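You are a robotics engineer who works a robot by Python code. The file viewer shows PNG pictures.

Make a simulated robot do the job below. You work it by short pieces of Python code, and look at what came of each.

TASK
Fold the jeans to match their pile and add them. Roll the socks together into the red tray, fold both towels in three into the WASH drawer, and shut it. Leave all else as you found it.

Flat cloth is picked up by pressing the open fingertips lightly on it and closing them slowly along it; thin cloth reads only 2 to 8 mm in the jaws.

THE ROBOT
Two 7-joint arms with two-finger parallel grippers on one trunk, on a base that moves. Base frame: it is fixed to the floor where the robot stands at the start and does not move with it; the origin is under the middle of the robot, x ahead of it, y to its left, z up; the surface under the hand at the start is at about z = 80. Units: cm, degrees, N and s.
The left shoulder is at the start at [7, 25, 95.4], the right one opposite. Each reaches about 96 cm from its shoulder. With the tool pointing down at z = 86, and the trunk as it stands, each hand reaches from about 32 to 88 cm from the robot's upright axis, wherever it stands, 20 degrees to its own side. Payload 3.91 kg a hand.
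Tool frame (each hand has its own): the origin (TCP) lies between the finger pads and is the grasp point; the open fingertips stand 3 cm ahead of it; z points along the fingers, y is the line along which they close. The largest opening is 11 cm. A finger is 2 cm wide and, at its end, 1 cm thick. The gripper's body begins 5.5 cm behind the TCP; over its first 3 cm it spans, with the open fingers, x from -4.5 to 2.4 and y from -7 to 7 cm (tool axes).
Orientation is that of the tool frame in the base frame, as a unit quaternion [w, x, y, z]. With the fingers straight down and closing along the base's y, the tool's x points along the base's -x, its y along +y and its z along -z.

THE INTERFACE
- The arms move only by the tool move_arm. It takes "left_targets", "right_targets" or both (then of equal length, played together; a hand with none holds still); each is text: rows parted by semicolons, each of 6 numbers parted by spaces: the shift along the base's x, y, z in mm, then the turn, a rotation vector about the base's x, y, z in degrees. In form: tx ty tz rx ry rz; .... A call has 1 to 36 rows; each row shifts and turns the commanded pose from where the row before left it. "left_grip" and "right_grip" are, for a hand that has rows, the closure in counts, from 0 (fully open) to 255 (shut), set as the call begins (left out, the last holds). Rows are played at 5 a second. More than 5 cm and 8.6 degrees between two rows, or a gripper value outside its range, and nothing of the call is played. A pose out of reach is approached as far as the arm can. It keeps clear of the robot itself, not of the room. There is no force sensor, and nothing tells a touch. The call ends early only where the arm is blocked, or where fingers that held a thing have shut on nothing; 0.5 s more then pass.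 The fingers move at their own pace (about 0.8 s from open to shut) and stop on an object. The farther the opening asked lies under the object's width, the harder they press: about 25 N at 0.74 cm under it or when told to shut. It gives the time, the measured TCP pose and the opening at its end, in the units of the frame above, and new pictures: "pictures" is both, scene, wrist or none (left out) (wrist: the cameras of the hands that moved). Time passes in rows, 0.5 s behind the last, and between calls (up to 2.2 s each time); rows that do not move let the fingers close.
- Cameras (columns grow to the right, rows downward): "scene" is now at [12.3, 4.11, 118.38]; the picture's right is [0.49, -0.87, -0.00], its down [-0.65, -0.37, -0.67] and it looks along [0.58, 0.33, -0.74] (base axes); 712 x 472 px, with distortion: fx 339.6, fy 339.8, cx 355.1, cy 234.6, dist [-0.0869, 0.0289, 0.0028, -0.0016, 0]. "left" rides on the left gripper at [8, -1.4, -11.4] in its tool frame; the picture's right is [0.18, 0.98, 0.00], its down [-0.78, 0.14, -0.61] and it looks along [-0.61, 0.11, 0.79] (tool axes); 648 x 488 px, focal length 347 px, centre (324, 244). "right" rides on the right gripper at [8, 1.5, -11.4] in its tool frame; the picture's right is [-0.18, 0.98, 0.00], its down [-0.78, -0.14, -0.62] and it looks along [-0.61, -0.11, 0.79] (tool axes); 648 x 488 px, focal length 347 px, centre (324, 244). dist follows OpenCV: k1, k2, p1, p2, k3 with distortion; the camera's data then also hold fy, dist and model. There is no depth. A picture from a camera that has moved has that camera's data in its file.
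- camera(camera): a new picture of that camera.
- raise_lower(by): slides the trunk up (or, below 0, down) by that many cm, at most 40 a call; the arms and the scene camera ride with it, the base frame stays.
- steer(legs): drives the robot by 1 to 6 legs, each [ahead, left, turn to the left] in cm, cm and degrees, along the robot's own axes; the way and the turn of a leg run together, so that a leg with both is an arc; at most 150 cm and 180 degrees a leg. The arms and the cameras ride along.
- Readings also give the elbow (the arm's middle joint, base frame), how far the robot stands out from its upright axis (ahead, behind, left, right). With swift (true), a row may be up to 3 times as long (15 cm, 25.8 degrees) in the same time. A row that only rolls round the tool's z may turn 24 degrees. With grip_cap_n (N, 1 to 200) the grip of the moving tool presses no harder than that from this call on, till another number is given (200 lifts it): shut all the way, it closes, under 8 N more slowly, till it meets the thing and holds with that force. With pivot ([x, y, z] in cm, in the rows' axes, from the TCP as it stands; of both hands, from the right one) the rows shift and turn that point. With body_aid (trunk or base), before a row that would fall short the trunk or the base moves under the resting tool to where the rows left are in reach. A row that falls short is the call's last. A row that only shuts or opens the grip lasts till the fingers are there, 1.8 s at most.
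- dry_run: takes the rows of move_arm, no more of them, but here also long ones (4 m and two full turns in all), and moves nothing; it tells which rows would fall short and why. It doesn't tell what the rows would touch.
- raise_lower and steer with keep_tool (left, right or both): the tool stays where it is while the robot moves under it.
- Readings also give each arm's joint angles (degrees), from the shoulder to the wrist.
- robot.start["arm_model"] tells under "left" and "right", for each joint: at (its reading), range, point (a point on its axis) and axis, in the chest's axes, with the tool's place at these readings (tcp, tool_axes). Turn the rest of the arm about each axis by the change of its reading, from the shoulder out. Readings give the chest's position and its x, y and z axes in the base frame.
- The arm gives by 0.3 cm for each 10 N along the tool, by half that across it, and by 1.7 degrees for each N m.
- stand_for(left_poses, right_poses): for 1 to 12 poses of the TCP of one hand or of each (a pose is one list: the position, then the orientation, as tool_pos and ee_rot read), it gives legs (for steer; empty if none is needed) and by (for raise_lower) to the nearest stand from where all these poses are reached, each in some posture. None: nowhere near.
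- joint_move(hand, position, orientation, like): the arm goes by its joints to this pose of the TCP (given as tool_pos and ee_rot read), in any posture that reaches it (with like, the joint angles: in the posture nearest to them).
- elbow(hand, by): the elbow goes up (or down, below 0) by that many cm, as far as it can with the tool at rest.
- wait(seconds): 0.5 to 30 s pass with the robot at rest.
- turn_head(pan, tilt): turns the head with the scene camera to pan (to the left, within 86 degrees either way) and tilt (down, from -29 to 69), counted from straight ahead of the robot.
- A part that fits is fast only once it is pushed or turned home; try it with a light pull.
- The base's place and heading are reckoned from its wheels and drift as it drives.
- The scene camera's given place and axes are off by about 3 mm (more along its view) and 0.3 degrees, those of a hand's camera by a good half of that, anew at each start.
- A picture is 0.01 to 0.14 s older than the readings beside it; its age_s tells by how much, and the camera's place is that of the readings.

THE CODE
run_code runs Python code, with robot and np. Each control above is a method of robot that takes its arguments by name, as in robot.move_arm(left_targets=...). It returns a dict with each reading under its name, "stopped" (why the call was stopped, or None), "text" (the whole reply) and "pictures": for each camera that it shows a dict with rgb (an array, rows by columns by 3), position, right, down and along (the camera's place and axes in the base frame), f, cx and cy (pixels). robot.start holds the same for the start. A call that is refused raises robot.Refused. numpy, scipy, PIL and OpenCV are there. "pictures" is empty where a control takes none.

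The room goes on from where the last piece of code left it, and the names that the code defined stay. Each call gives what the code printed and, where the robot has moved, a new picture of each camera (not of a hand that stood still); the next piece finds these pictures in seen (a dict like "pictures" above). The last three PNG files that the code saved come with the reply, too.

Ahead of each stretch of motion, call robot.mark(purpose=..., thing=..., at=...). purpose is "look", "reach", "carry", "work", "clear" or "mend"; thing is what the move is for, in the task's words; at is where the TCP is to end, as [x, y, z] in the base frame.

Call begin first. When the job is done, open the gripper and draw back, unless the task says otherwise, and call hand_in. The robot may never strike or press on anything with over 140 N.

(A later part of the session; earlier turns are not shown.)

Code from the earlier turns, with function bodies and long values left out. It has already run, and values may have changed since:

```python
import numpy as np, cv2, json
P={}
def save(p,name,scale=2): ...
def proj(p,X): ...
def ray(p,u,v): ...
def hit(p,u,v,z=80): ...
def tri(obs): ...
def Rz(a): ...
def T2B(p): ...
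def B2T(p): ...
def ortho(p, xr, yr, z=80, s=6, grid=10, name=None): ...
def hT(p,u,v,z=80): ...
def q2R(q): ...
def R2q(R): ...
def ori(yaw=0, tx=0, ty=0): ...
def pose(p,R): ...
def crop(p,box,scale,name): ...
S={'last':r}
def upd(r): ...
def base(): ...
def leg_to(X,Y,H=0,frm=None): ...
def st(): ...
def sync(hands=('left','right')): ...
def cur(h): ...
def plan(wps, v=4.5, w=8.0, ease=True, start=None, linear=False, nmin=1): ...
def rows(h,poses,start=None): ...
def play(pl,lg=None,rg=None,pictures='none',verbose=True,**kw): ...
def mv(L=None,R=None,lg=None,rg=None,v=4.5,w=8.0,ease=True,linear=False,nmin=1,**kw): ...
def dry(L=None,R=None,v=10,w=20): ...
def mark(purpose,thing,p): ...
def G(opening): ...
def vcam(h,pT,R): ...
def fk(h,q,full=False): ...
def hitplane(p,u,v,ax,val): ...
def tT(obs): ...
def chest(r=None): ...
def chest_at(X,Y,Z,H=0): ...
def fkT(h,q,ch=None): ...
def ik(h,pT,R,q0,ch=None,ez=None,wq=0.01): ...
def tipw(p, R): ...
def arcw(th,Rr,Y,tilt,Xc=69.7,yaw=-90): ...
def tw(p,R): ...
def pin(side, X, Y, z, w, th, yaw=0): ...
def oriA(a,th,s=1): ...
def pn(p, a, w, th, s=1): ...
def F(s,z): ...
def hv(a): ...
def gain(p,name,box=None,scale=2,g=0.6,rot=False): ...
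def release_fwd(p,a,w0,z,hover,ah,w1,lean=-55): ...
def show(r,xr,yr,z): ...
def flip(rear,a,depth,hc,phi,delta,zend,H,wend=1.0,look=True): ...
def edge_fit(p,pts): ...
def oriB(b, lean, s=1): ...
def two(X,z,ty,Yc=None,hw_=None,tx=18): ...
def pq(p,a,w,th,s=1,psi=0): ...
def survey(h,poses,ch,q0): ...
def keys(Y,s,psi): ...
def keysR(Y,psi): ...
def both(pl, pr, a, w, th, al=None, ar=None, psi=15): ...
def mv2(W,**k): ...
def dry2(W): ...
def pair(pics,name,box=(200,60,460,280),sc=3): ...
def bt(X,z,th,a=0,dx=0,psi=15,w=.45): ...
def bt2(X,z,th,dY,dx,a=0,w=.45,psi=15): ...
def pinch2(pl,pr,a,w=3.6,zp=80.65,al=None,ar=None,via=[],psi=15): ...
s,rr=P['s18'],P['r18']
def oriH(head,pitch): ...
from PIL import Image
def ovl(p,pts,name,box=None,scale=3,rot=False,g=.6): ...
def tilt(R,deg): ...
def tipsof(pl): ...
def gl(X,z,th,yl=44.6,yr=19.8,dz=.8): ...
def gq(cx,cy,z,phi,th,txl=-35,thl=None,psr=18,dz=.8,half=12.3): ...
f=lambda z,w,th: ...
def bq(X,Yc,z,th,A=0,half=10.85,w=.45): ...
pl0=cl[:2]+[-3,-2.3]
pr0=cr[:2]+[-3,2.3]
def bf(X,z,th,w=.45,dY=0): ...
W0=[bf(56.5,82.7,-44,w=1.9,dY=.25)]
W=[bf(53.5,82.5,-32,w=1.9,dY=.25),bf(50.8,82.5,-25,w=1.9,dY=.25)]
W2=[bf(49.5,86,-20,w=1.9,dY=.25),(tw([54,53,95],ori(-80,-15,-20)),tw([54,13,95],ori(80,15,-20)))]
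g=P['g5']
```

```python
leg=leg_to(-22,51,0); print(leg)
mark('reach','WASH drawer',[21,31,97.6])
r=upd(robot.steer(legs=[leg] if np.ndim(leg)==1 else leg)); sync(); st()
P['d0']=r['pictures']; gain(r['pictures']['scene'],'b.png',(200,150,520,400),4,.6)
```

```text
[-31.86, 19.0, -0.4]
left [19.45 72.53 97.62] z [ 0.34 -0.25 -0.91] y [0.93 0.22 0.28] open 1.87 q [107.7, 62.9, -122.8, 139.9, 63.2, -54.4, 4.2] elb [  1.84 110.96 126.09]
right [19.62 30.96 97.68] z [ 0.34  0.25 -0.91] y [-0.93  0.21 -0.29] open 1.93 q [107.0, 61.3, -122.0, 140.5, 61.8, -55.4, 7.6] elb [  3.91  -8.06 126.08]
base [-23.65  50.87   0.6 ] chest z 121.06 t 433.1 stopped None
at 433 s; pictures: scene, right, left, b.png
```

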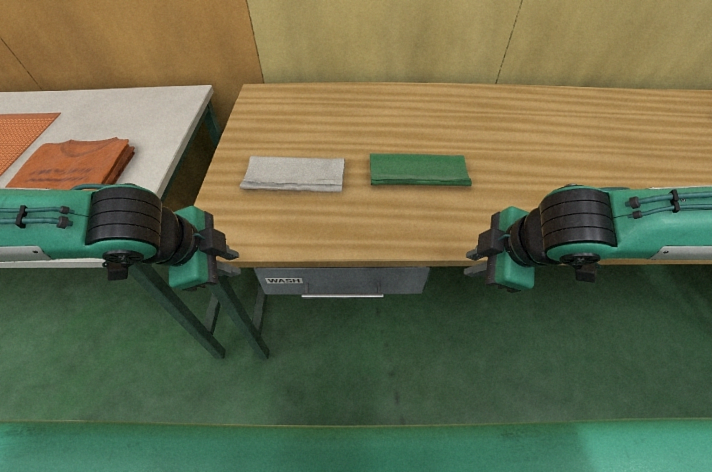

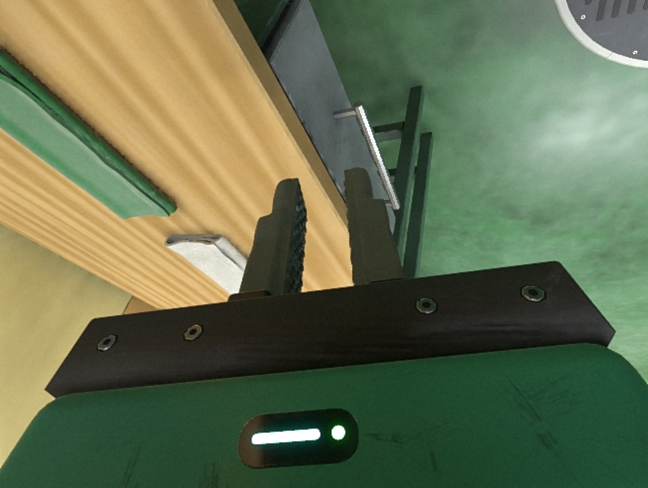

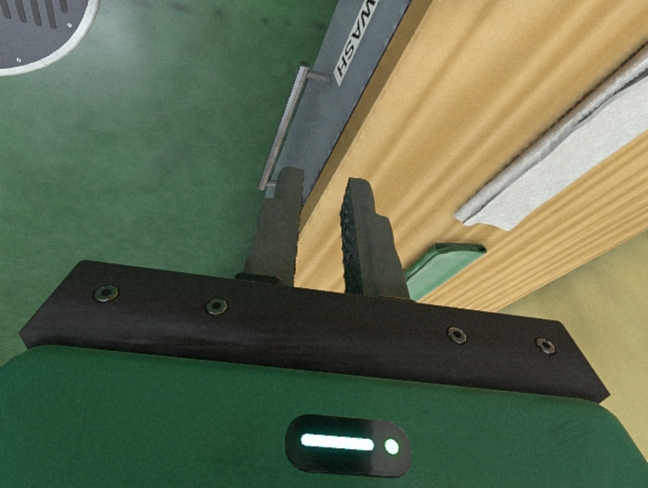

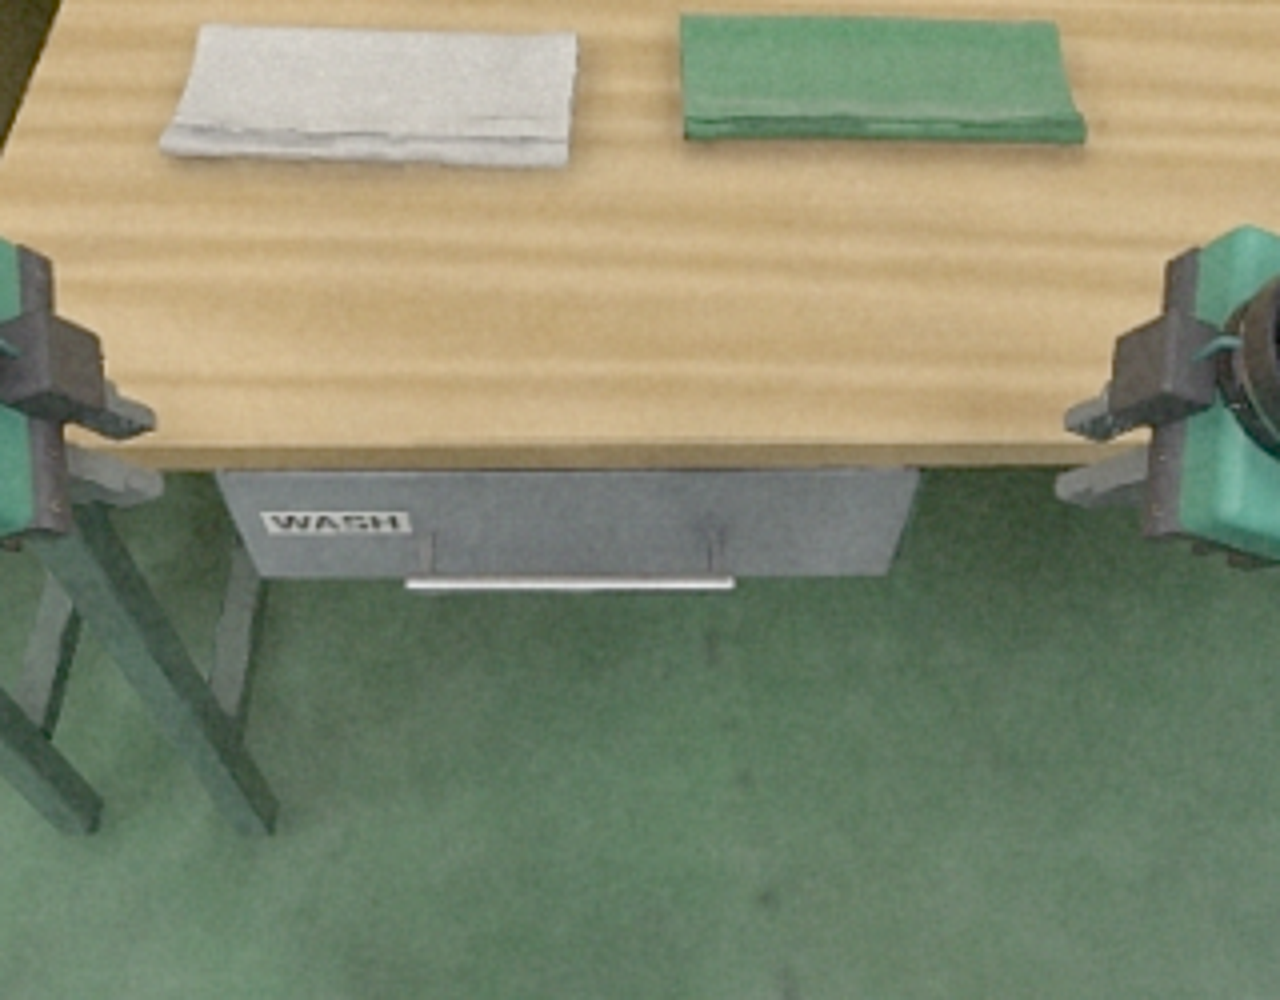

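```python
g=P['d0']
gain(g['right'],'a.png',(250,0,430,230),5,.55); gain(g['left'],'b.png',(240,0,420,230),5,.55)
s=g['scene']
print('table edge',hT(s,250,261,80),hT(s,350,261,80),hT(s,470,260.5,80))
print('bar R',tT([(s,383.3,295.6),(g['right'],359,107),(g['left'],262,189)]))
print('bar L',tT([(s,301.5,295.8),(g['right'],396,208),(g['left'],304.5,63)]))
```

```text
Traceback (most recent call last):
  File "code124", line 2, in <module>
    gain(g['right'],'a.png',(250,0,430,230),5,.55); gain(g['left'],'b.png',(240,0,420,230),5,.55)
         ~^^^^^^^^^
KeyError: 'right'
at 433 s; pictures: none, as the robot has not moved
```

```python
g=P['d0']={c:robot.camera(camera=c)['pictures'][c] for c in ('scene','left','right')}
gain(g['right'],'a.png',(250,0,430,230),5,.55); gain(g['left'],'b.png',(240,0,420,230),5,.55)
s=g['scene']
print('table edge',hT(s,250,261,80),hT(s,350,261,80),hT(s,470,260.5,80))
print('bar R',tT([(s,383.3,295.6),(g['right'],359,107),(g['left'],262,189)]))
print('bar L',tT([(s,301.5,295.8),(g['right'],396,208),(g['left'],304.5,63)]))
```

```text
table edge [30.9  74.98 80.  ] [31.11 52.51 80.  ] [31.43 25.41 80.  ]
bar R (array([27.82, 44.52, 70.03]), [array([ 0.1, -0.1]), array([-0.6,  0.4]), array([-0.6, -0.4])])
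bar L (array([27.77, 64.37, 69.54]), [array([-0.1,  0.2]), array([ 0.3, -0.2]), array([0.8, 0.7])])
at 433 s; pictures: a.png, b.png
```

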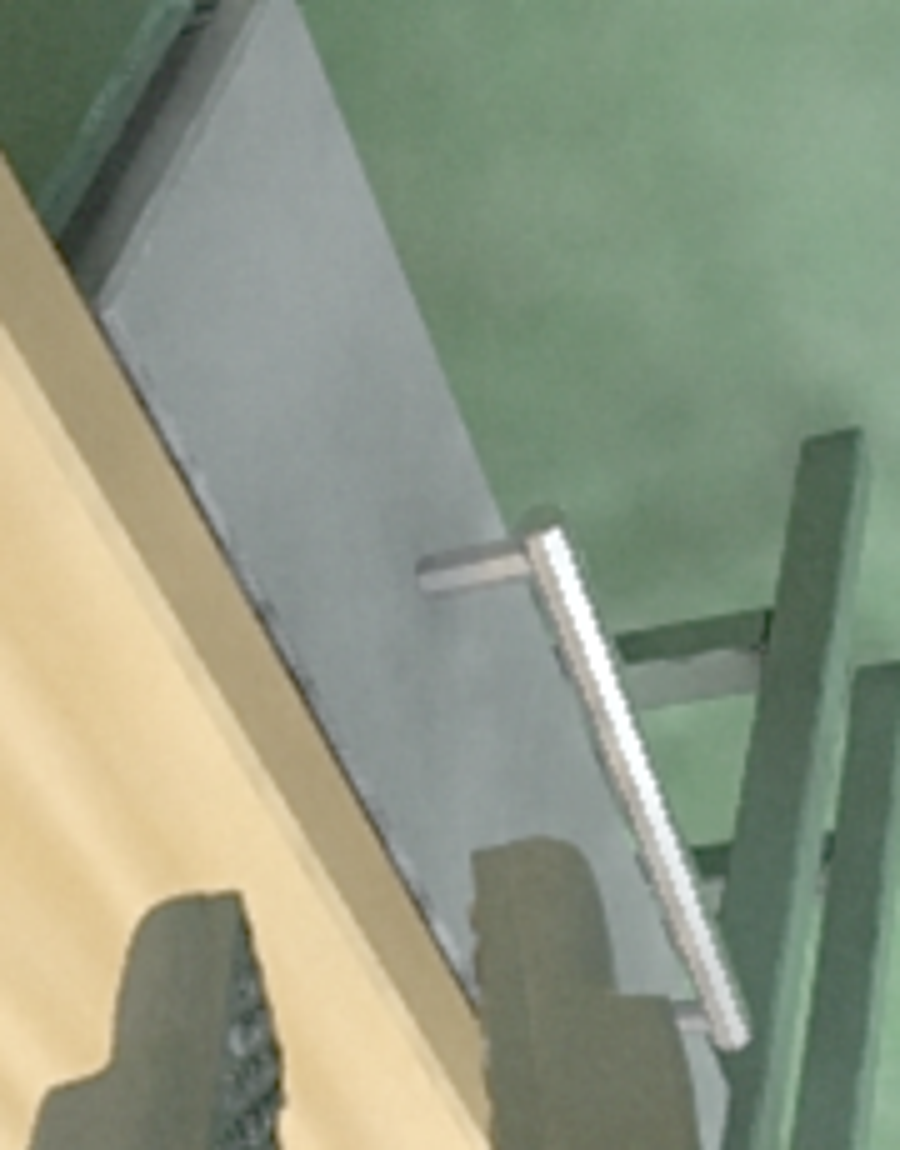

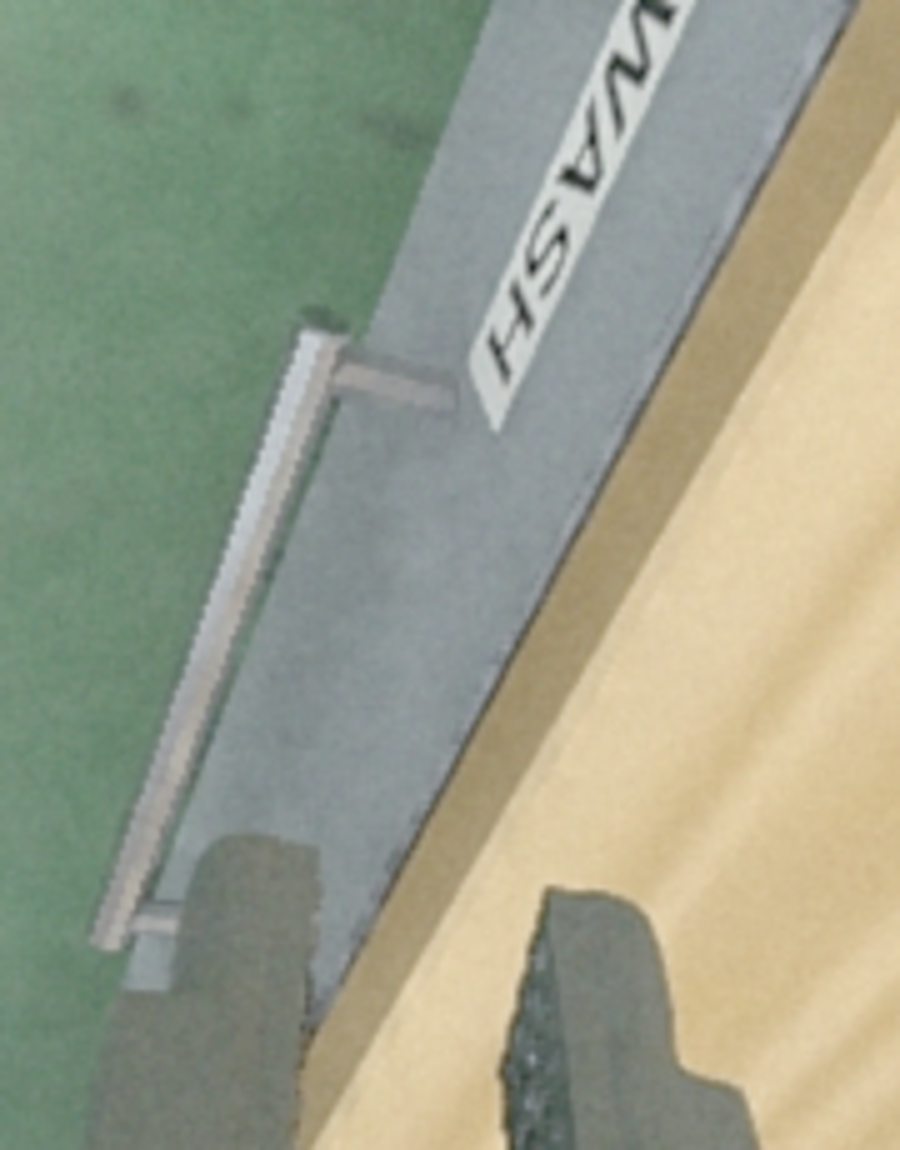

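```python
print('bar R',tT([(s,383.3,295.6),(g['right'],358,104),(g['left'],262,189)]))
print('bar L',tT([(s,301.5,295.8),(g['right'],397,208.4),(g['left'],304.6,64.4)]))
print('post R',tT([(s,379,284),(g['right'],334.5,115.5)]),'post L',tT([(s,306.5,284),(g['left'],331,79)]))
print('top R corner',tT([(s,429.5,267.5),(g['right'],271,63)]))
for u,v in [(254.5,267.5),(429.5,267.5),(264.5,294),(421.5,293.5)]: print(hitplane(s,u,v,0,31.6))
RD=ori(90,0,-40); zD=B2T(RD.apply([0,0,1.])); print(zD)
BAR=np.array([27.7,54.4,69.7])
gp=BAR-1.5*zD
W=[(np.array([19,46,85.]),ori(86,5,-34)),(gp-5*zD,RD),(gp,RD),(gp-[15,.1,0],RD),(gp-[32,.2,0],RD)]
d=dry(R=W,v=5,w=8)
q=S['last']['right_joint angles']
for p_,R_ in W:
    q,e,eo=ik('right',p_,R_,q,wq=.01); c,C=chest(); X,T_,pts,_=fk('right',q,True)
    print(np.round(q),round(e,2),'elb',B2T(c+C@pts[3]),'wr',B2T(c+C@pts[5]))
```

```text
bar R (array([27.92, 44.37, 69.79]), [array([ 0.7, -0. ]), array([-0.5,  1.2]), array([-0.4, -0.8])])
bar L (array([27.67, 64.33, 69.71]), [array([-0.1,  0.2]), array([-0.3,  0. ]), array([0.1, 0.3])])
post R (array([31.41, 45.43, 69.34]), [array([ 0. , -0.2]), array([ 0.3, -0.2])]) post L (array([31.24, 63.44, 69.49]), [array([ 0.1, -0.4]), array([-0.7, -0.5])])
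top R corner (array([31.85, 33.95, 76.26]), [array([0. , 0.1]), array([-0.3,  0.2])])
[31.6  75.   76.17]
[31.6  34.06 76.72]
[31.6  75.43 63.05]
[31.6  33.94 64.01]
[ 0.64 -0.   -0.77]
dry n= 15 every row is in reach
[  82.   23. -121.  129.   28.  -82.   37.] 0.01 elb [ 20.77  12.34 114.48] wr [  8.41  44.43 100.69]
[  72.    6. -124.  103.   24.  -81.   34.] 0.01 elb [ 21.32  23.84 107.65] wr [11.31 54.4  89.23]
[  70.    5. -126.   95.   22.  -74.   32.] 0.0 elb [ 20.75  24.31 106.09] wr [14.52 54.4  85.4 ]
[  62.    2. -129.  108.   16.  -93.   42.] 0.01 elb [ 18.4   26.61 101.19] wr [-0.47 54.3  85.4 ]
[  47.   -7. -136.  114.   11. -113.   51.] 0.01 elb [11.38 32.19 92.88] wr [-17.47  54.2   85.4 ]
at 433 s; pictures: scene
```

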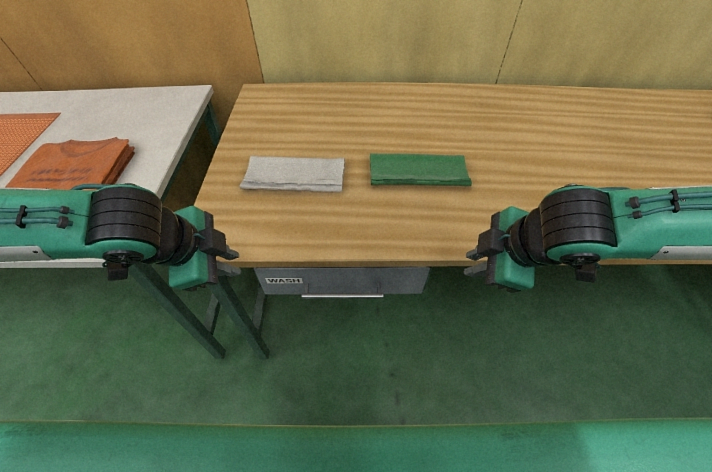

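```python
BAR=np.array([27.75,54.4,69.7]); gp=BAR-1.5*zD
mark('reach','WASH drawer',gp)
r=mv(R=[(np.array([19,46,86.]),ori(86,5,-34)),(gp-4.5*zD,RD)],rg=G(3.3),pictures='both'); st()
P['d1']=r['pictures']
ovl(r['pictures']['right'],[BAR+[0,dy,0] for dy in (-10,-5,0,5,10)],'a.png',(150,0,500,300),3)
```

```text
rows 9 {'right': (array([23.83, 54.5 , 74.25]), 'err', array([-0.07,  0.1 , -0.05]), 'open', 3.33)}
left [19.41 72.61 97.63] z [ 0.34 -0.25 -0.91] y [0.93 0.22 0.28] open 1.87 q [107.8, 62.8, -122.9, 140.1, 63.2, -54.5, 4.4] elb [  1.92 110.98 126.09]
right [23.83 54.5  74.25] z [ 0.64  0.   -0.77] y [-0.77 -0.   -0.64] open 3.33 q [73.6, 4.8, -126.4, 103.1, 24.5, -79.5, 35.7] elb [ 21.65  24.65 108.69]
base [-23.65  50.86   0.6 ] chest z 121.08 t 435.4 stopped None
at 435 s; pictures: scene, right, a.png
```

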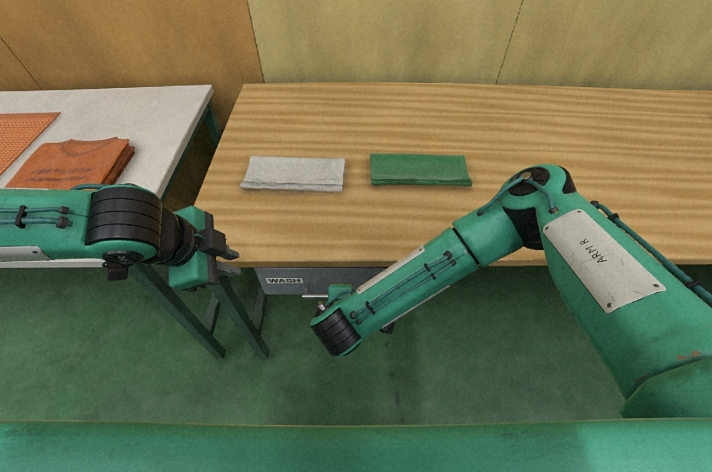

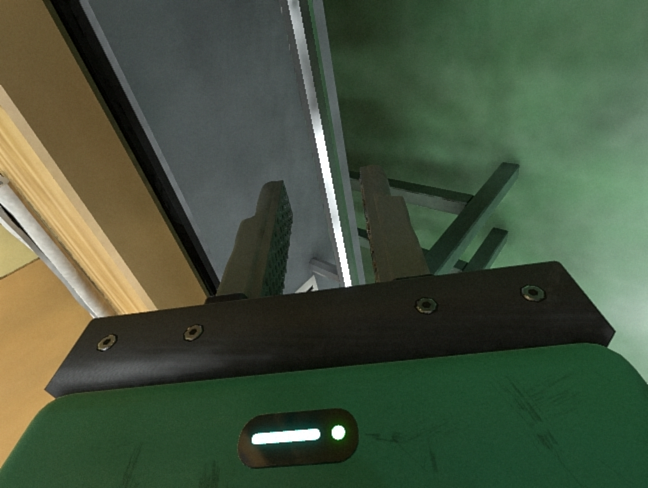

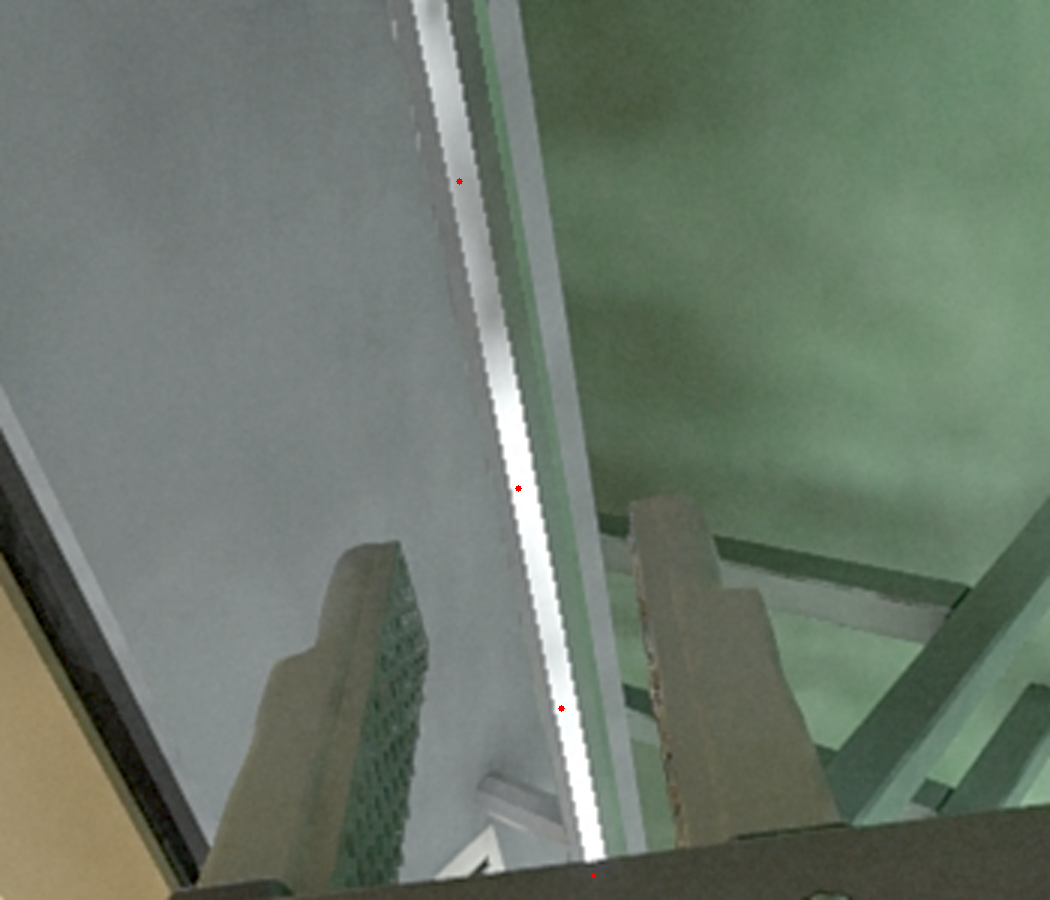

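```python
yD=B2T(RD.apply([0,1.,0])); gp=BAR-1.4*zD+.1*yD
mv(R=[(gp,RD)],v=2)
r=mv(R=[(gp,RD)],rg=255,ease=False); print(r['right_opening'])
assert 0.7<r['right_opening']<1.8
dv=np.array([-1,-.007,0])
mark('work','WASH drawer',gp+28*dv)
try:
    r=mv(R=[(gp+18*dv,RD)],v=1.8,pictures='both')
finally:
    st()
P['d2']=r['pictures']
```

```text
rows 4 {'right': (array([26.64, 54.46, 70.71]), 'err', array([-0.13,  0.06,  0.  ]), 'open', 3.33)}
rows 1 {'right': (array([26.7 , 54.44, 70.75]), 'err', array([-0.07,  0.04,  0.04]), 'open', 1.37)}
1.37
rows 12 {'right': (array([ 9.39, 54.14, 70.81]), 'err', array([ 0.61, -0.13,  0.1 ]), 'open', 1.37)}
left [19.46 72.57 97.6 ] z [ 0.34 -0.25 -0.91] y [0.93 0.22 0.28] open 1.87 q [107.9, 62.9, -122.9, 140.1, 63.3, -54.5, 4.3] elb [  1.83 110.97 126.09]
right [ 9.39 54.14 70.81] z [ 0.66 -0.01 -0.75] y [-0.75 -0.   -0.66] open 1.37 q [59.1, 1.3, -129.9, 110.2, 13.1, -98.1, 43.1] elb [17.2  26.94 99.4 ]
base [-23.65  50.86   0.5 ] chest z 120.98 t 439.8 stopped None
at 440 s; pictures: scene, right
```

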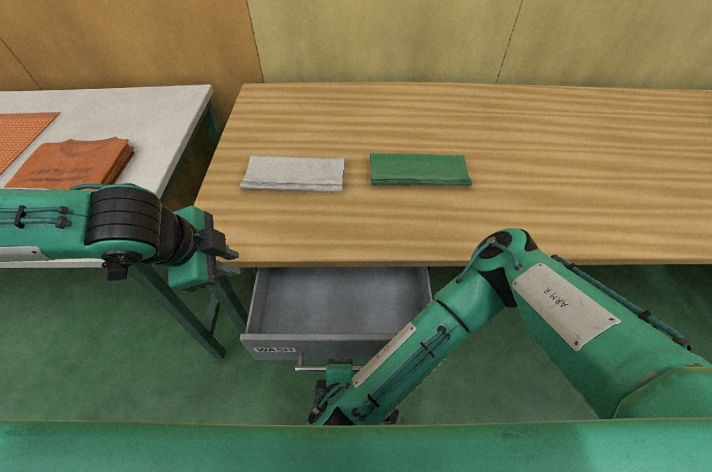

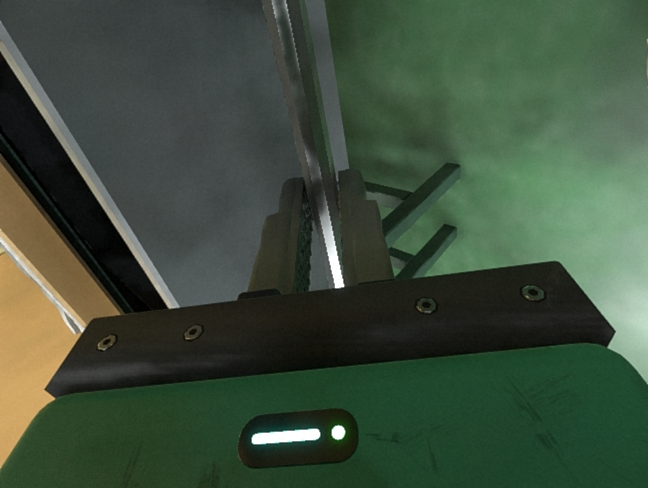

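```python
for D in (23,27):
    r=mv(R=[(gp+D*dv,RD)],v=1.5,ease=False,pictures='both' if D==27 else 'none')
    err=B2T(np.array(r['right_tool_pos']))-(gp+D*dv)
    if err[0]>1.0: break
st(); P['d3']=r['pictures']
```

```text
rows 4 {'right': (array([ 4.36, 54.08, 70.8 ]), 'err', array([ 0.59, -0.16,  0.09]), 'open', 1.37)}
rows 3 {'right': (array([ 0.28, 54.01, 70.83]), 'err', array([ 0.51, -0.2 ,  0.12]), 'open', 1.37)}
left [19.43 72.56 97.63] z [ 0.34 -0.25 -0.91] y [0.93 0.22 0.28] open 1.87 q [107.8, 62.9, -122.9, 140.0, 63.2, -54.5, 4.2] elb [  1.83 111.05 126.13]
right [ 0.28 54.01 70.83] z [ 0.66 -0.01 -0.75] y [-0.75 -0.   -0.66] open 1.37 q [51.5, -3.5, -134.0, 113.1, 10.8, -109.2, 48.3] elb [13.84 30.2  95.2 ]
base [-23.65  50.86   0.6 ] chest z 121.05 t 442.0 stopped None
at 442 s; pictures: scene, right
```

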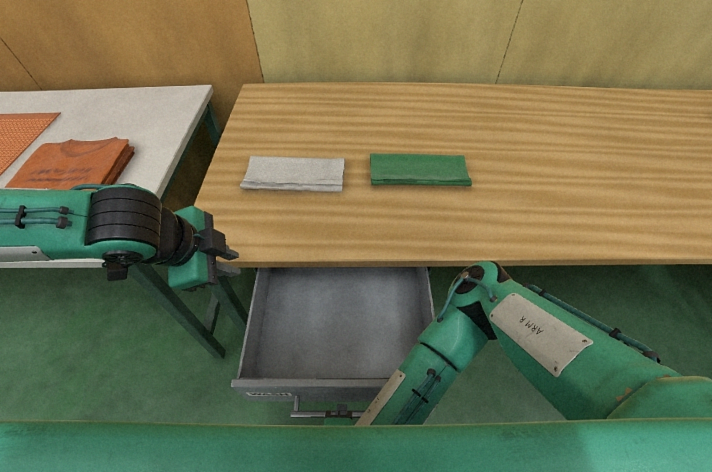

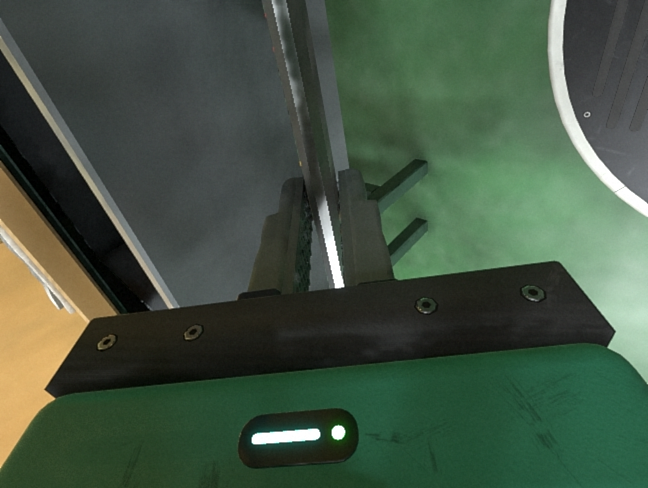

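```python
for D in (29.5,32):
    r=mv(R=[(gp+D*dv,RD)],v=1.3,ease=False,pictures='both')
    err=B2T(np.array(r['right_tool_pos']))-(gp+D*dv)
    if err[0]>0.9: break
st(); P['d3']=r['pictures']; gain(r['pictures']['scene'],'b.png',(210,240,470,440),5,.5)
```

```text
rows 2 {'right': (array([-2.15, 53.97, 70.82]), 'err', array([ 0.57, -0.22,  0.11]), 'open', 1.37)}
rows 2 {'right': (array([-4.75, 53.95, 70.83]), 'err', array([ 0.47, -0.23,  0.12]), 'open', 1.37)}
left [19.41 72.56 97.62] z [ 0.34 -0.25 -0.91] y [0.93 0.22 0.28] open 1.87 q [107.7, 62.9, -122.9, 140.0, 63.0, -54.4, 4.3] elb [  1.83 110.94 126.08]
right [-4.75 53.95 70.83] z [ 0.66 -0.01 -0.75] y [-0.75 -0.   -0.66] open 1.37 q [46.2, -6.3, -136.5, 113.3, 9.4, -114.7, 50.8] elb [11.09 31.97 92.7 ]
base [-23.65  50.86   0.6 ] chest z 121.11 t 443.6 stopped None
at 444 s; pictures: scene, right, b.png
```

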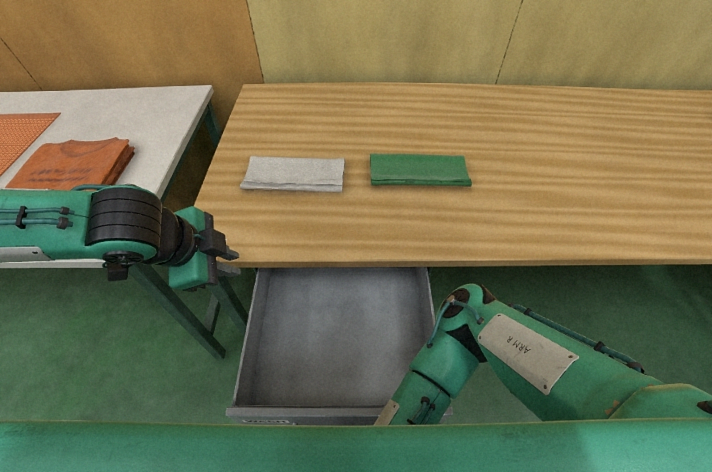

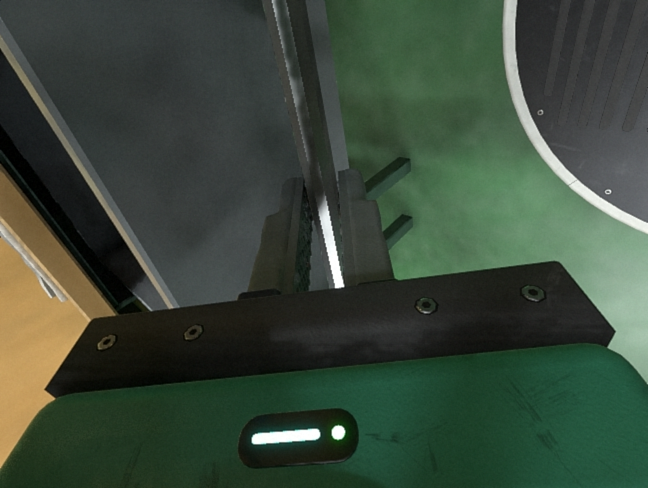

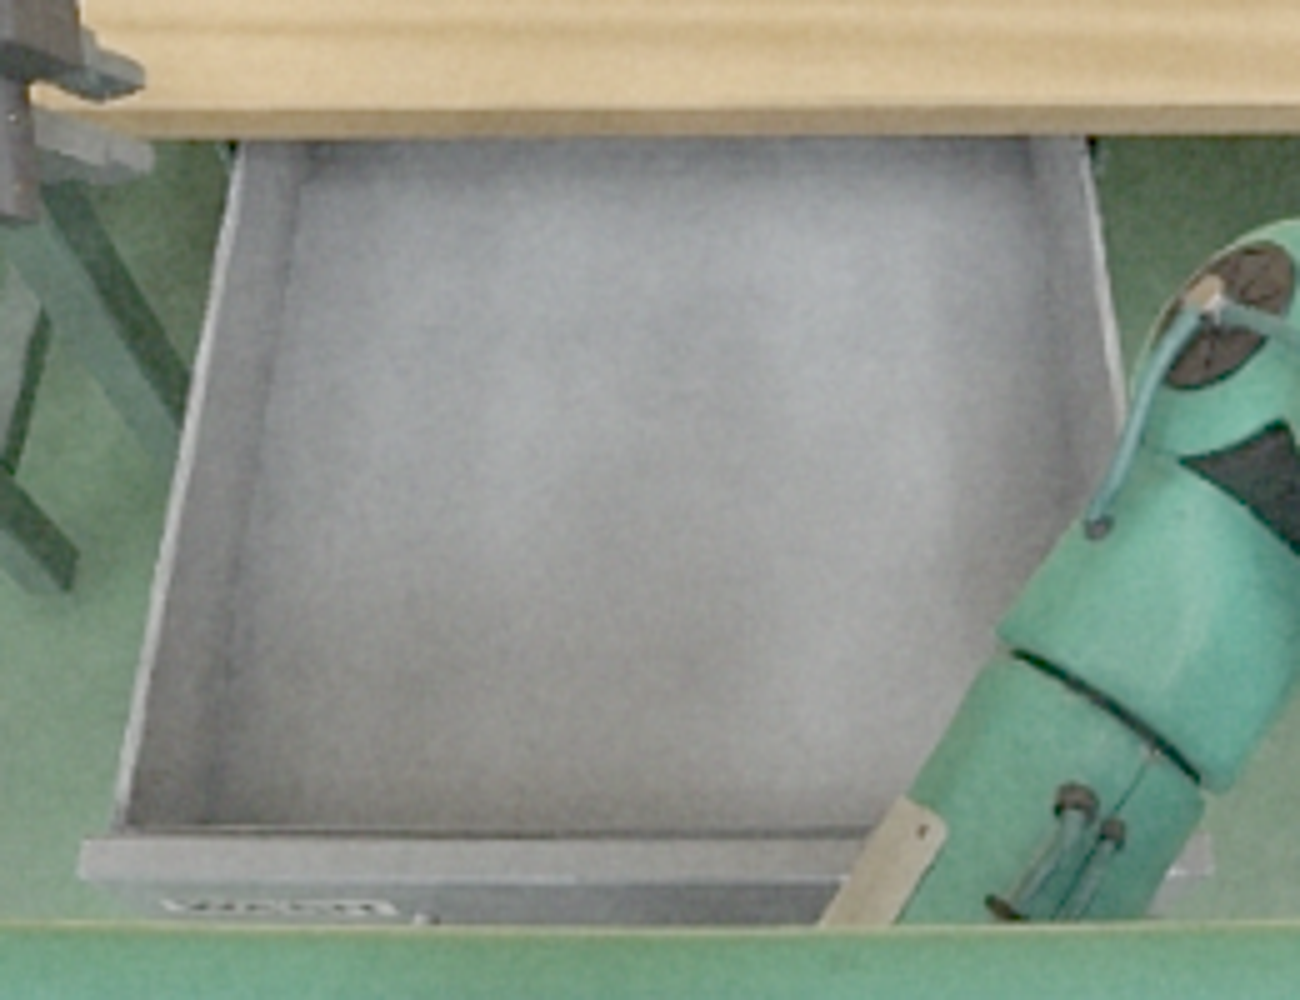

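```python
s=P['d3']['scene']; q=lambda x,y:(210+x/5-.4,240+y/5-.4)
print('panel top',hT(s,*q(82,877),76.3),hT(s,*q(87,840),76.3),hT(s,*q(1213,872),76.3),hT(s,*q(500,828),75))
for z in (74,75,76): print(z,'side top',hT(s,*q(245,150),z),hT(s,*q(130,800),z),hT(s,*q(1087,150),z),hT(s,*q(1118,420),z))
for z in (63.5,64.5,65.5): print(z,'floor',hT(s,*q(302,185),z),hT(s,*q(213,780),z),hT(s,*q(1030,180),z),hT(s,*q(1070,480),z))
ortho(s,(45,75),(10,90),81,14,10,'b.png')
```

```text
panel top [ 0.03 74.52 76.3 ] [ 1.28 74.61 76.3 ] [ 0.59 33.51 76.3 ] [ 2.28 59.63 75.  ]
74 side top [32.43 74.71 74.  ] [ 3.15 74.06 74.  ] [32.79 34.08 74.  ] [19.02 34.33 74.  ]
75 side top [31.81 74.37 75.  ] [ 2.96 73.73 75.  ] [32.16 34.33 75.  ] [18.59 34.57 75.  ]
76 side top [31.2  74.03 76.  ] [ 2.76 73.4  76.  ] [31.54 34.57 76.  ] [18.17 34.81 76.  ]
63.5 floor [36.74 74.72 63.5 ] [ 6.17 73.98 63.5 ] [37.4  34.89 63.5 ] [20.39 34.56 63.5 ]
64.5 floor [36.15 74.43 64.5 ] [ 5.96 73.7  64.5 ] [36.8  35.09 64.5 ] [20.   34.76 64.5 ]
65.5 floor [35.55 74.13 65.5 ] [ 5.75 73.41 65.5 ] [36.2  35.29 65.5 ] [19.62 34.97 65.5 ]
at 444 s; pictures: b.png
```

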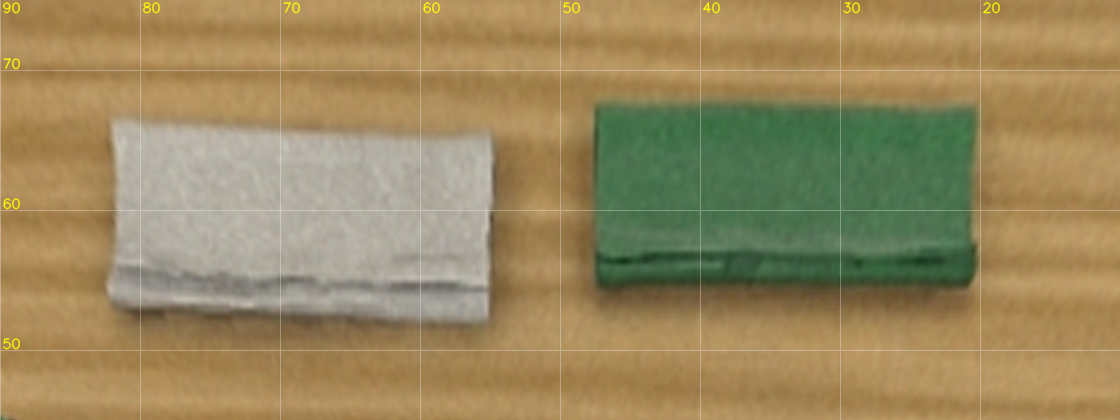

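```python
p_,R_=cur('right'); p_=p_+[.45,-.2,0]
W=[(p_-2.9*zD,RD),(p_-2.9*zD+[1,-1,7],ori(90,3,-33)),(np.array([8,49,90.]),ori(90,8,-22)),(np.array([24,51,96.]),ori(90,8,-15))]
d=dry(R=W,v=3,w=8)
if 'every row' in d['text']:
    mark('clear','WASH drawer',W[-1][0])
    mv(R=[(p_,RD)],rg=G(3.3),nmin=2,ease=False)
    mv(R=W[:1],v=1.6,ease=False)
    mv(R=W[1:],v=4.5)
    mark('reach','white towel',[31,51,96])
    r=upd(robot.steer(legs=[[7,0,0]])); sync(); st()
```

```text
dry n= 16 right hand would fall short: row 4, 5, 6, 7, 8, 9, 10, 11, 12, 13, 14, 15, 16 (row 4: the arm would meet the robot's body; short by 0.7 cm and 1.0 degrees; another posture of the arm reaches the last pose; with body_aid the robot looks for a place from which the rows are in reach)
at 444 s; pictures: scene
```

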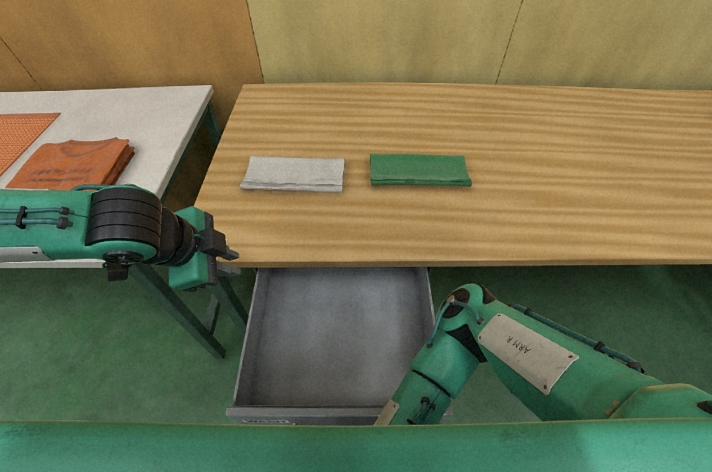

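```python
for name,W in {
 'a':[(p_-2.9*zD,RD),tw([-3.8,53,78.2],ori(90,5,-48)),tw([6,52,79.5],ori(90,6,-44)),tw([17,51,86],ori(90,8,-28)),(np.array([24,51,96.]),ori(90,8,-15))],
 'b':[(p_-2.9*zD,RD),tw([-3.5,50,78.2],ori(90,22,-40)),tw([6,49,79.5],ori(90,20,-36)),tw([17,50,86],ori(90,12,-25)),(np.array([24,51,96.]),ori(90,8,-15))],
 'c':[(p_-2.9*zD,RD),tw([-3.0,53,78.2],ori(90,5,-40)),tw([6,52,79],ori(90,6,-36)),tw([17,51,86],ori(90,8,-25)),(np.array([24,51,96.]),ori(90,8,-15))]}.items():
    print(name); d=dry(R=W,v=2.5,w=8); S['W'+name]=W
```

```text
a
dry n= 19 every row is in reach
b
dry n= 19 every row is in reach
c
dry n= 18 every row is in reach
at 444 s; pictures: scene
```

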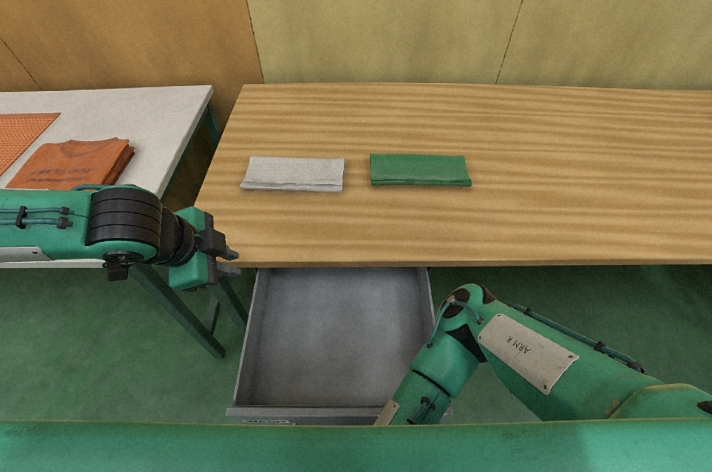

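```python
W=[(p_-2.9*zD,RD),tw([-4,53,78.3],ori(90,5,-45)),tw([0.5,52.5,80.6],ori(90,6,-43)),tw([7,52,81.5],ori(90,6,-38)),tw([17,51,87],ori(90,8,-26)),(np.array([24,51,96.]),ori(90,8,-15))]
d=dry(R=W,v=2.5,w=8)
if 'every row' in d['text']:
    mark('clear','WASH drawer',W[-1][0])
    mv(R=[(p_,RD)],rg=G(3.3),nmin=2,ease=False)
    mv(R=W[:1],v=1.6,ease=False)
    mv(R=W[1:],v=3.2); st()
    mark('reach','white towel',[31,51,96])
    r=upd(robot.steer(legs=[[7,0,0]])); sync(); st()
    P['d4']={c:robot.camera(camera=c)['pictures'][c] for c in ('scene','left','right')}
```

```text
dry n= 19 right hand would fall short: row 8, 9, 10, 11, 12, 13, 14, 15, 16, 17, 18, 19 (row 8: the arm would meet the robot's body; short by 2.4 cm and 2.0 degrees; another posture of the arm reaches the last pose; with body_aid the robot looks for a place from which the rows are in reach)
at 444 s; pictures: scene
```

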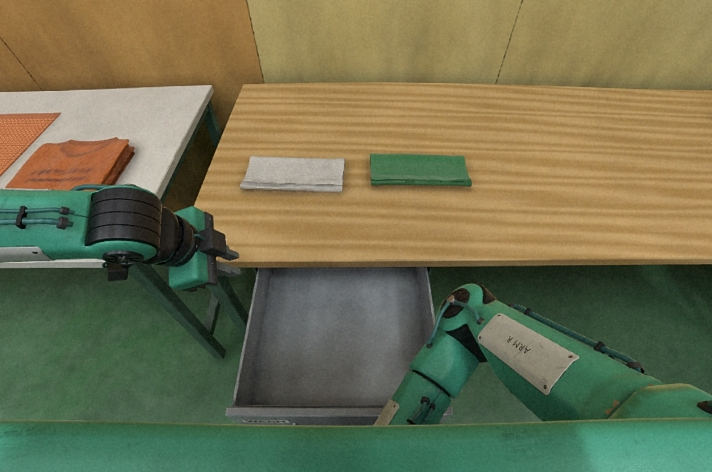

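```python
W=[(p_-2.9*zD,RD),tw([-4,51,78.3],ori(90,22,-42)),tw([0.5,50,80.7],ori(90,28,-40)),tw([7,50,81.5],ori(90,25,-36)),tw([17,50.5,87],ori(90,15,-26)),(np.array([24,51,96.]),ori(90,8,-15))]
d=dry(R=W,v=2.5,w=8)
if 'every row' in d['text']:
    mark('clear','WASH drawer',W[-1][0])
    mv(R=[(p_,RD)],rg=G(3.3),nmin=2,ease=False)
    mv(R=W[:1],v=1.6,ease=False)
    mv(R=W[1:],v=3.2); st()
    mark('reach','white towel',[31,51,96])
    r=upd(robot.steer(legs=[[7,0,0]])); sync(); st()
    P['d4']={c:robot.camera(camera=c)['pictures'][c] for c in ('scene','left','right')}
```

```text
dry n= 19 every row is in reach
rows 2 {'right': (array([-4.91, 54.12, 70.69]), 'err', array([-0.13,  0.15, -0.02]), 'open', 3.37)}
rows 2 {'right': (array([-6.8 , 54.2 , 72.86]), 'err', array([-0.16,  0.22, -0.07]), 'open', 3.37)}
!!! STOP None {'right': array([-29.28,   8.5 , -18.34])}
t: 446.8
left_tool_pos: [37.53, 65.13, 97.63]
left_ee_rot: [0.215, 0.718, 0.662, -0.018]
left_opening: 1.87
left_joint angles: [107.8, 62.7, -122.9, 139.9, 63.3, -54.5, 4.3]
left_elbow: [30.61, 106.71, 126.11]
right_tool_pos: [7.1, 51.55, 77.66]
right_ee_rot: [0.297, -0.568, 0.738, -0.211]
right_opening: 3.37
right_joint angles: [60.1, -15.9, -146.9, 129.4, 14.5, -115.4, 73.8]
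right_elbow: [25.12, 32.99, 100.61]
right hand out of reach, approached as far as the arm can: row 3 (row 3: joint 3, 6 at its end (1 is at the shoulder); short by 2.4 cm and 7.0 degrees)
right joints allow a turn about the tool's z of: [100.0, -240.0]
trunk travel left (down, up): [-64.6, 29.4]
robot x, y, heading: [-9.68, 55.25, -14.4]
stands out: [47.0, 29.0, 68.0, 32.0]
chest position: [-9.33, 55.41, 121.04]
chest axes: [[0.9684, -0.2495, -0.0027], [0.2495, 0.9684, -0.0016], [0.003, 0.0008, 1.0]]
head pan, tilt: [-0.1, 52.0]
Traceback (most recent call last):
  File "code135", line 7, in <module>
    mv(R=W[1:],v=3.2); st()
    ~~^^^^^^^^^^^^^^^
  File "code7", line 68, in mv
    return play(plan(wps,v,w,ease,linear=linear,nmin=nmin),lg,rg,**kw)
  File "code7", line 60, in play
    raise RuntimeError('stopped')
RuntimeError: stopped
at 447 s; pictures: scene, right
```

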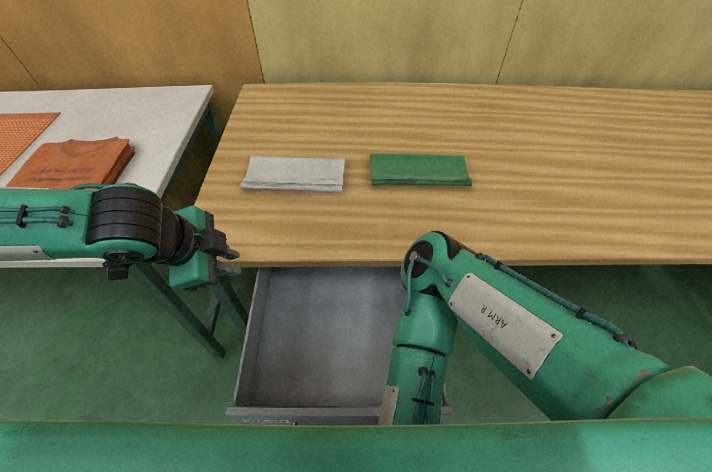

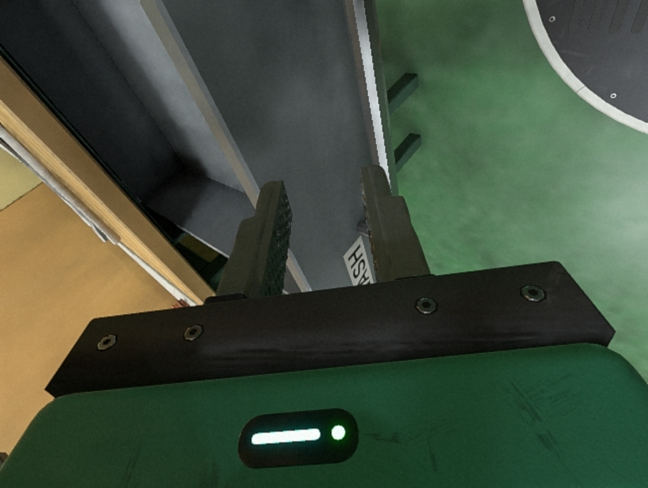

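```python
st(); p_,R_=cur('right'); print('tips',p_+3*B2T(R_.apply([0,0,1.])))
END=(np.array([24,51,96.]),ori(90,8,-15))
C={'a':[tw([-3.6,51,78.6],ori(90,8,-34)),tw([0.5,50,80.0],ori(90,8,-30)),tw([7,50,81],ori(90,8,-28)),tw([17,50.5,87],ori(90,8,-22)),END],
   'b':[tw([-3.6,50,78.6],ori(90,10,-25)),tw([0.5,49,79.8],ori(90,10,-18)),tw([7,49,81],ori(90,10,-16)),tw([17,50.5,87],ori(90,8,-15)),END],
   'c':[tw([-3.6,51,78.4],ori(90,6,-18)),tw([0.5,51,79.4],ori(90,6,-8)),tw([7,51,81],ori(90,6,-6)),tw([17,51,87],ori(90,8,-10)),END]}
for k,W in C.items():
    pl=plan({'right':W},3,8); d=robot.dry_run(right_targets=rows('right',pl['right'])); print(k,d['text'])
    q=S['last']['right_joint angles']
    for p1,R1 in W[:3]:
        q,e,eo=ik('right',p1,R1,q,wq=.01); c,Cc=chest(); X,T_,pts,_=fk('right',q,True)
        print('   ',np.round(q),round(e,2),'elb',B2T(c+Cc@pts[3]),'wr',B2T(c+Cc@pts[5]))
```

```text
left [19.39 72.62 97.63] z [ 0.34 -0.25 -0.91] y [0.93 0.22 0.28] open 1.87 q [107.8, 62.7, -122.9, 139.9, 63.3, -54.5, 4.3] elb [  1.95 111.   126.11]
right [-6.48 51.63 77.66] z [ 0.65  0.2  -0.73] y [-0.76  0.07 -0.65] open 3.37 q [60.1, -15.9, -146.9, 129.4, 14.5, -115.4, 73.8] elb [ 15.73  38.37 100.61]
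base [-23.65  50.86   0.6 ] chest z 121.04 t 446.8 stopped None
tips [-4.54 52.23 75.46]
a right hand would fall short: row 2, 3, 4, 5, 6, 7, 8, 9, 10, 11, 12, 13, 14 (row 2: the arm would meet the robot's body; short by 0.9 cm and 2.0 degrees; another posture of the arm reaches the last pose; with body_aid the robot looks for a place from which the rows are in reach)
    [  65.  -11. -138.  136.   24. -111.   69.] 0.0 elb [ 18.26  35.38 103.41] wr [-15.87  48.11  96.63]
    [  73.   -4. -134.  138.   26. -101.   65.] 0.0 elb [ 21.24  30.37 108.22] wr [-10.47  47.08  98.84]
    [  82.    4. -130.  136.   30.  -88.   57.] 0.01 elb [ 22.97  24.89 114.02] wr [ -3.31  47.06 100.22]
b right hand would fall short: row 2, 3, 4, 5, 6, 7, 8, 9, 10, 11, 12, 13, 14, 15 (row 2: the arm would meet the robot's body; short by 0.7 cm and 2.0 degrees; another posture of the arm reaches the last pose; with body_aid the robot looks for a place from which the rows are in reach)
    [  70.   -5. -137.  139.   24. -100.   68.] 0.01 elb [ 20.22  31.5  105.91] wr [-12.86  46.3   98.21]
    [  78.    4. -132.  140.   30.  -85.   60.] 0.01 elb [ 22.49  24.85 111.75] wr [ -6.28  45.24 100.39]
    [  87.   12. -129.  137.   37.  -72.   51.] 0.01 elb [ 22.99  19.91 117.51] wr [  0.95  45.23 101.82]
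c right hand would fall short: row 3, 4, 5, 6, 7, 8, 9, 10, 11, 12, 13, 14, 15, 16 (row 3: the arm would meet the robot's body; short by 1.3 cm and 7.0 degrees; another posture of the arm reaches the last pose; with body_aid the robot looks for a place from which the rows are in reach)
    [  70.   -3. -130.  137.   34.  -94.   61.] 0.01 elb [ 20.59  29.72 106.28] wr [-10.4   48.74  99.2 ]
    [  77.    7. -123.  135.   45.  -78.   49.] 0.01 elb [ 22.15  22.9  110.82] wr [ -2.57  48.71 101.06]
    [  83.   14. -119.  130.   55.  -70.   36.] 0.01 elb [ 22.48  18.65 115.13] wr [  4.69  48.71 102.76]
at 447 s; pictures: scene
```

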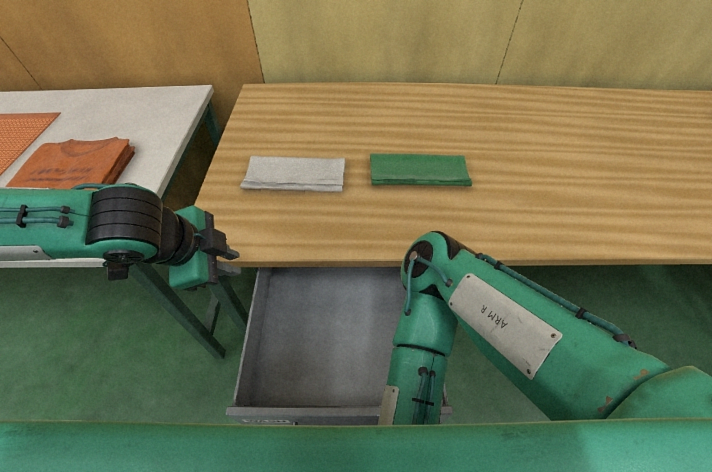

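```python
def way(dz): return [tw([1,52,75.5+dz],R_),tw([8,51.5,76.5+dz],ori(90,10,-36)),tw([17,51,83+dz],ori(90,8,-26)),(np.array([24,51,91.+dz]),ori(90,8,-15))]
pl=plan({'right':way(0)},3.5,8); d=robot.dry_run(right_targets=rows('right',pl['right'])); print(d['text'])
if 'every row' in d['text']:
    mark('clear','WASH drawer',[24,51,96])
    upd(robot.raise_lower(by=5)); sync(); st()
    mv(R=way(5),v=3.5); st()
    mark('reach','white towel',[33,51,96])
    r=upd(robot.steer(legs=[[9,0,0]])); sync(); st()
    P['d4']={c:robot.camera(camera=c)['pictures'][c] for c in ('scene','left','right')}
```

```text
every row is in reach
left [ 19.45  72.63 102.53] z [ 0.34 -0.25 -0.91] y [0.93 0.22 0.28] open 1.87 q [107.4, 62.7, -122.6, 139.8, 63.1, -54.5, 4.3] elb [  1.95 110.89 131.  ]
right [-6.43 51.63 82.52] z [ 0.65  0.2  -0.73] y [-0.76  0.07 -0.65] open 3.37 q [59.8, -15.8, -146.9, 129.1, 14.4, -115.3, 73.6] elb [ 15.63  38.26 105.51]
base [-23.65  50.86   0.6 ] chest z 126.11 t 448.0 stopped None
rows 11 {'right': (array([24.  , 51.1 , 96.06]), 'err', array([0.  , 0.1 , 0.06]), 'open', 3.37)}
left [ 19.43  72.61 102.58] z [ 0.34 -0.25 -0.91] y [0.93 0.22 0.28] open 1.87 q [107.2, 62.9, -122.6, 140.0, 62.7, -54.5, 4.3] elb [  1.93 110.97 131.11]
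right [24.   51.1  96.06] z [ 0.26  0.14 -0.96] y [-0.97  0.02 -0.26] open 3.37 q [100.2, 17.5, -120.2, 117.7, 66.7, -57.3, 19.2] elb [ 21.9   16.   132.18]
base [-23.65  50.86   0.6 ] chest z 126.24 t 450.8 stopped None
left [ 27.98  72.78 102.61] z [ 0.34 -0.26 -0.91] y [0.93 0.22 0.29] open 1.87 q [107.2, 63.0, -122.6, 140.0, 62.7, -54.5, 4.4] elb [ 10.39 111.18 131.1 ]
right [32.61 51.25 96.11] z [ 0.26  0.14 -0.96] y [-0.97  0.02 -0.26] open 3.37 q [100.3, 17.6, -120.3, 117.9, 66.6, -57.4, 19.2] elb [ 30.67  16.08 132.23]
base [-15.25  50.97   0.4 ] chest z 126.27 t 452.6 stopped None
at 453 s; pictures: scene, right, left
```

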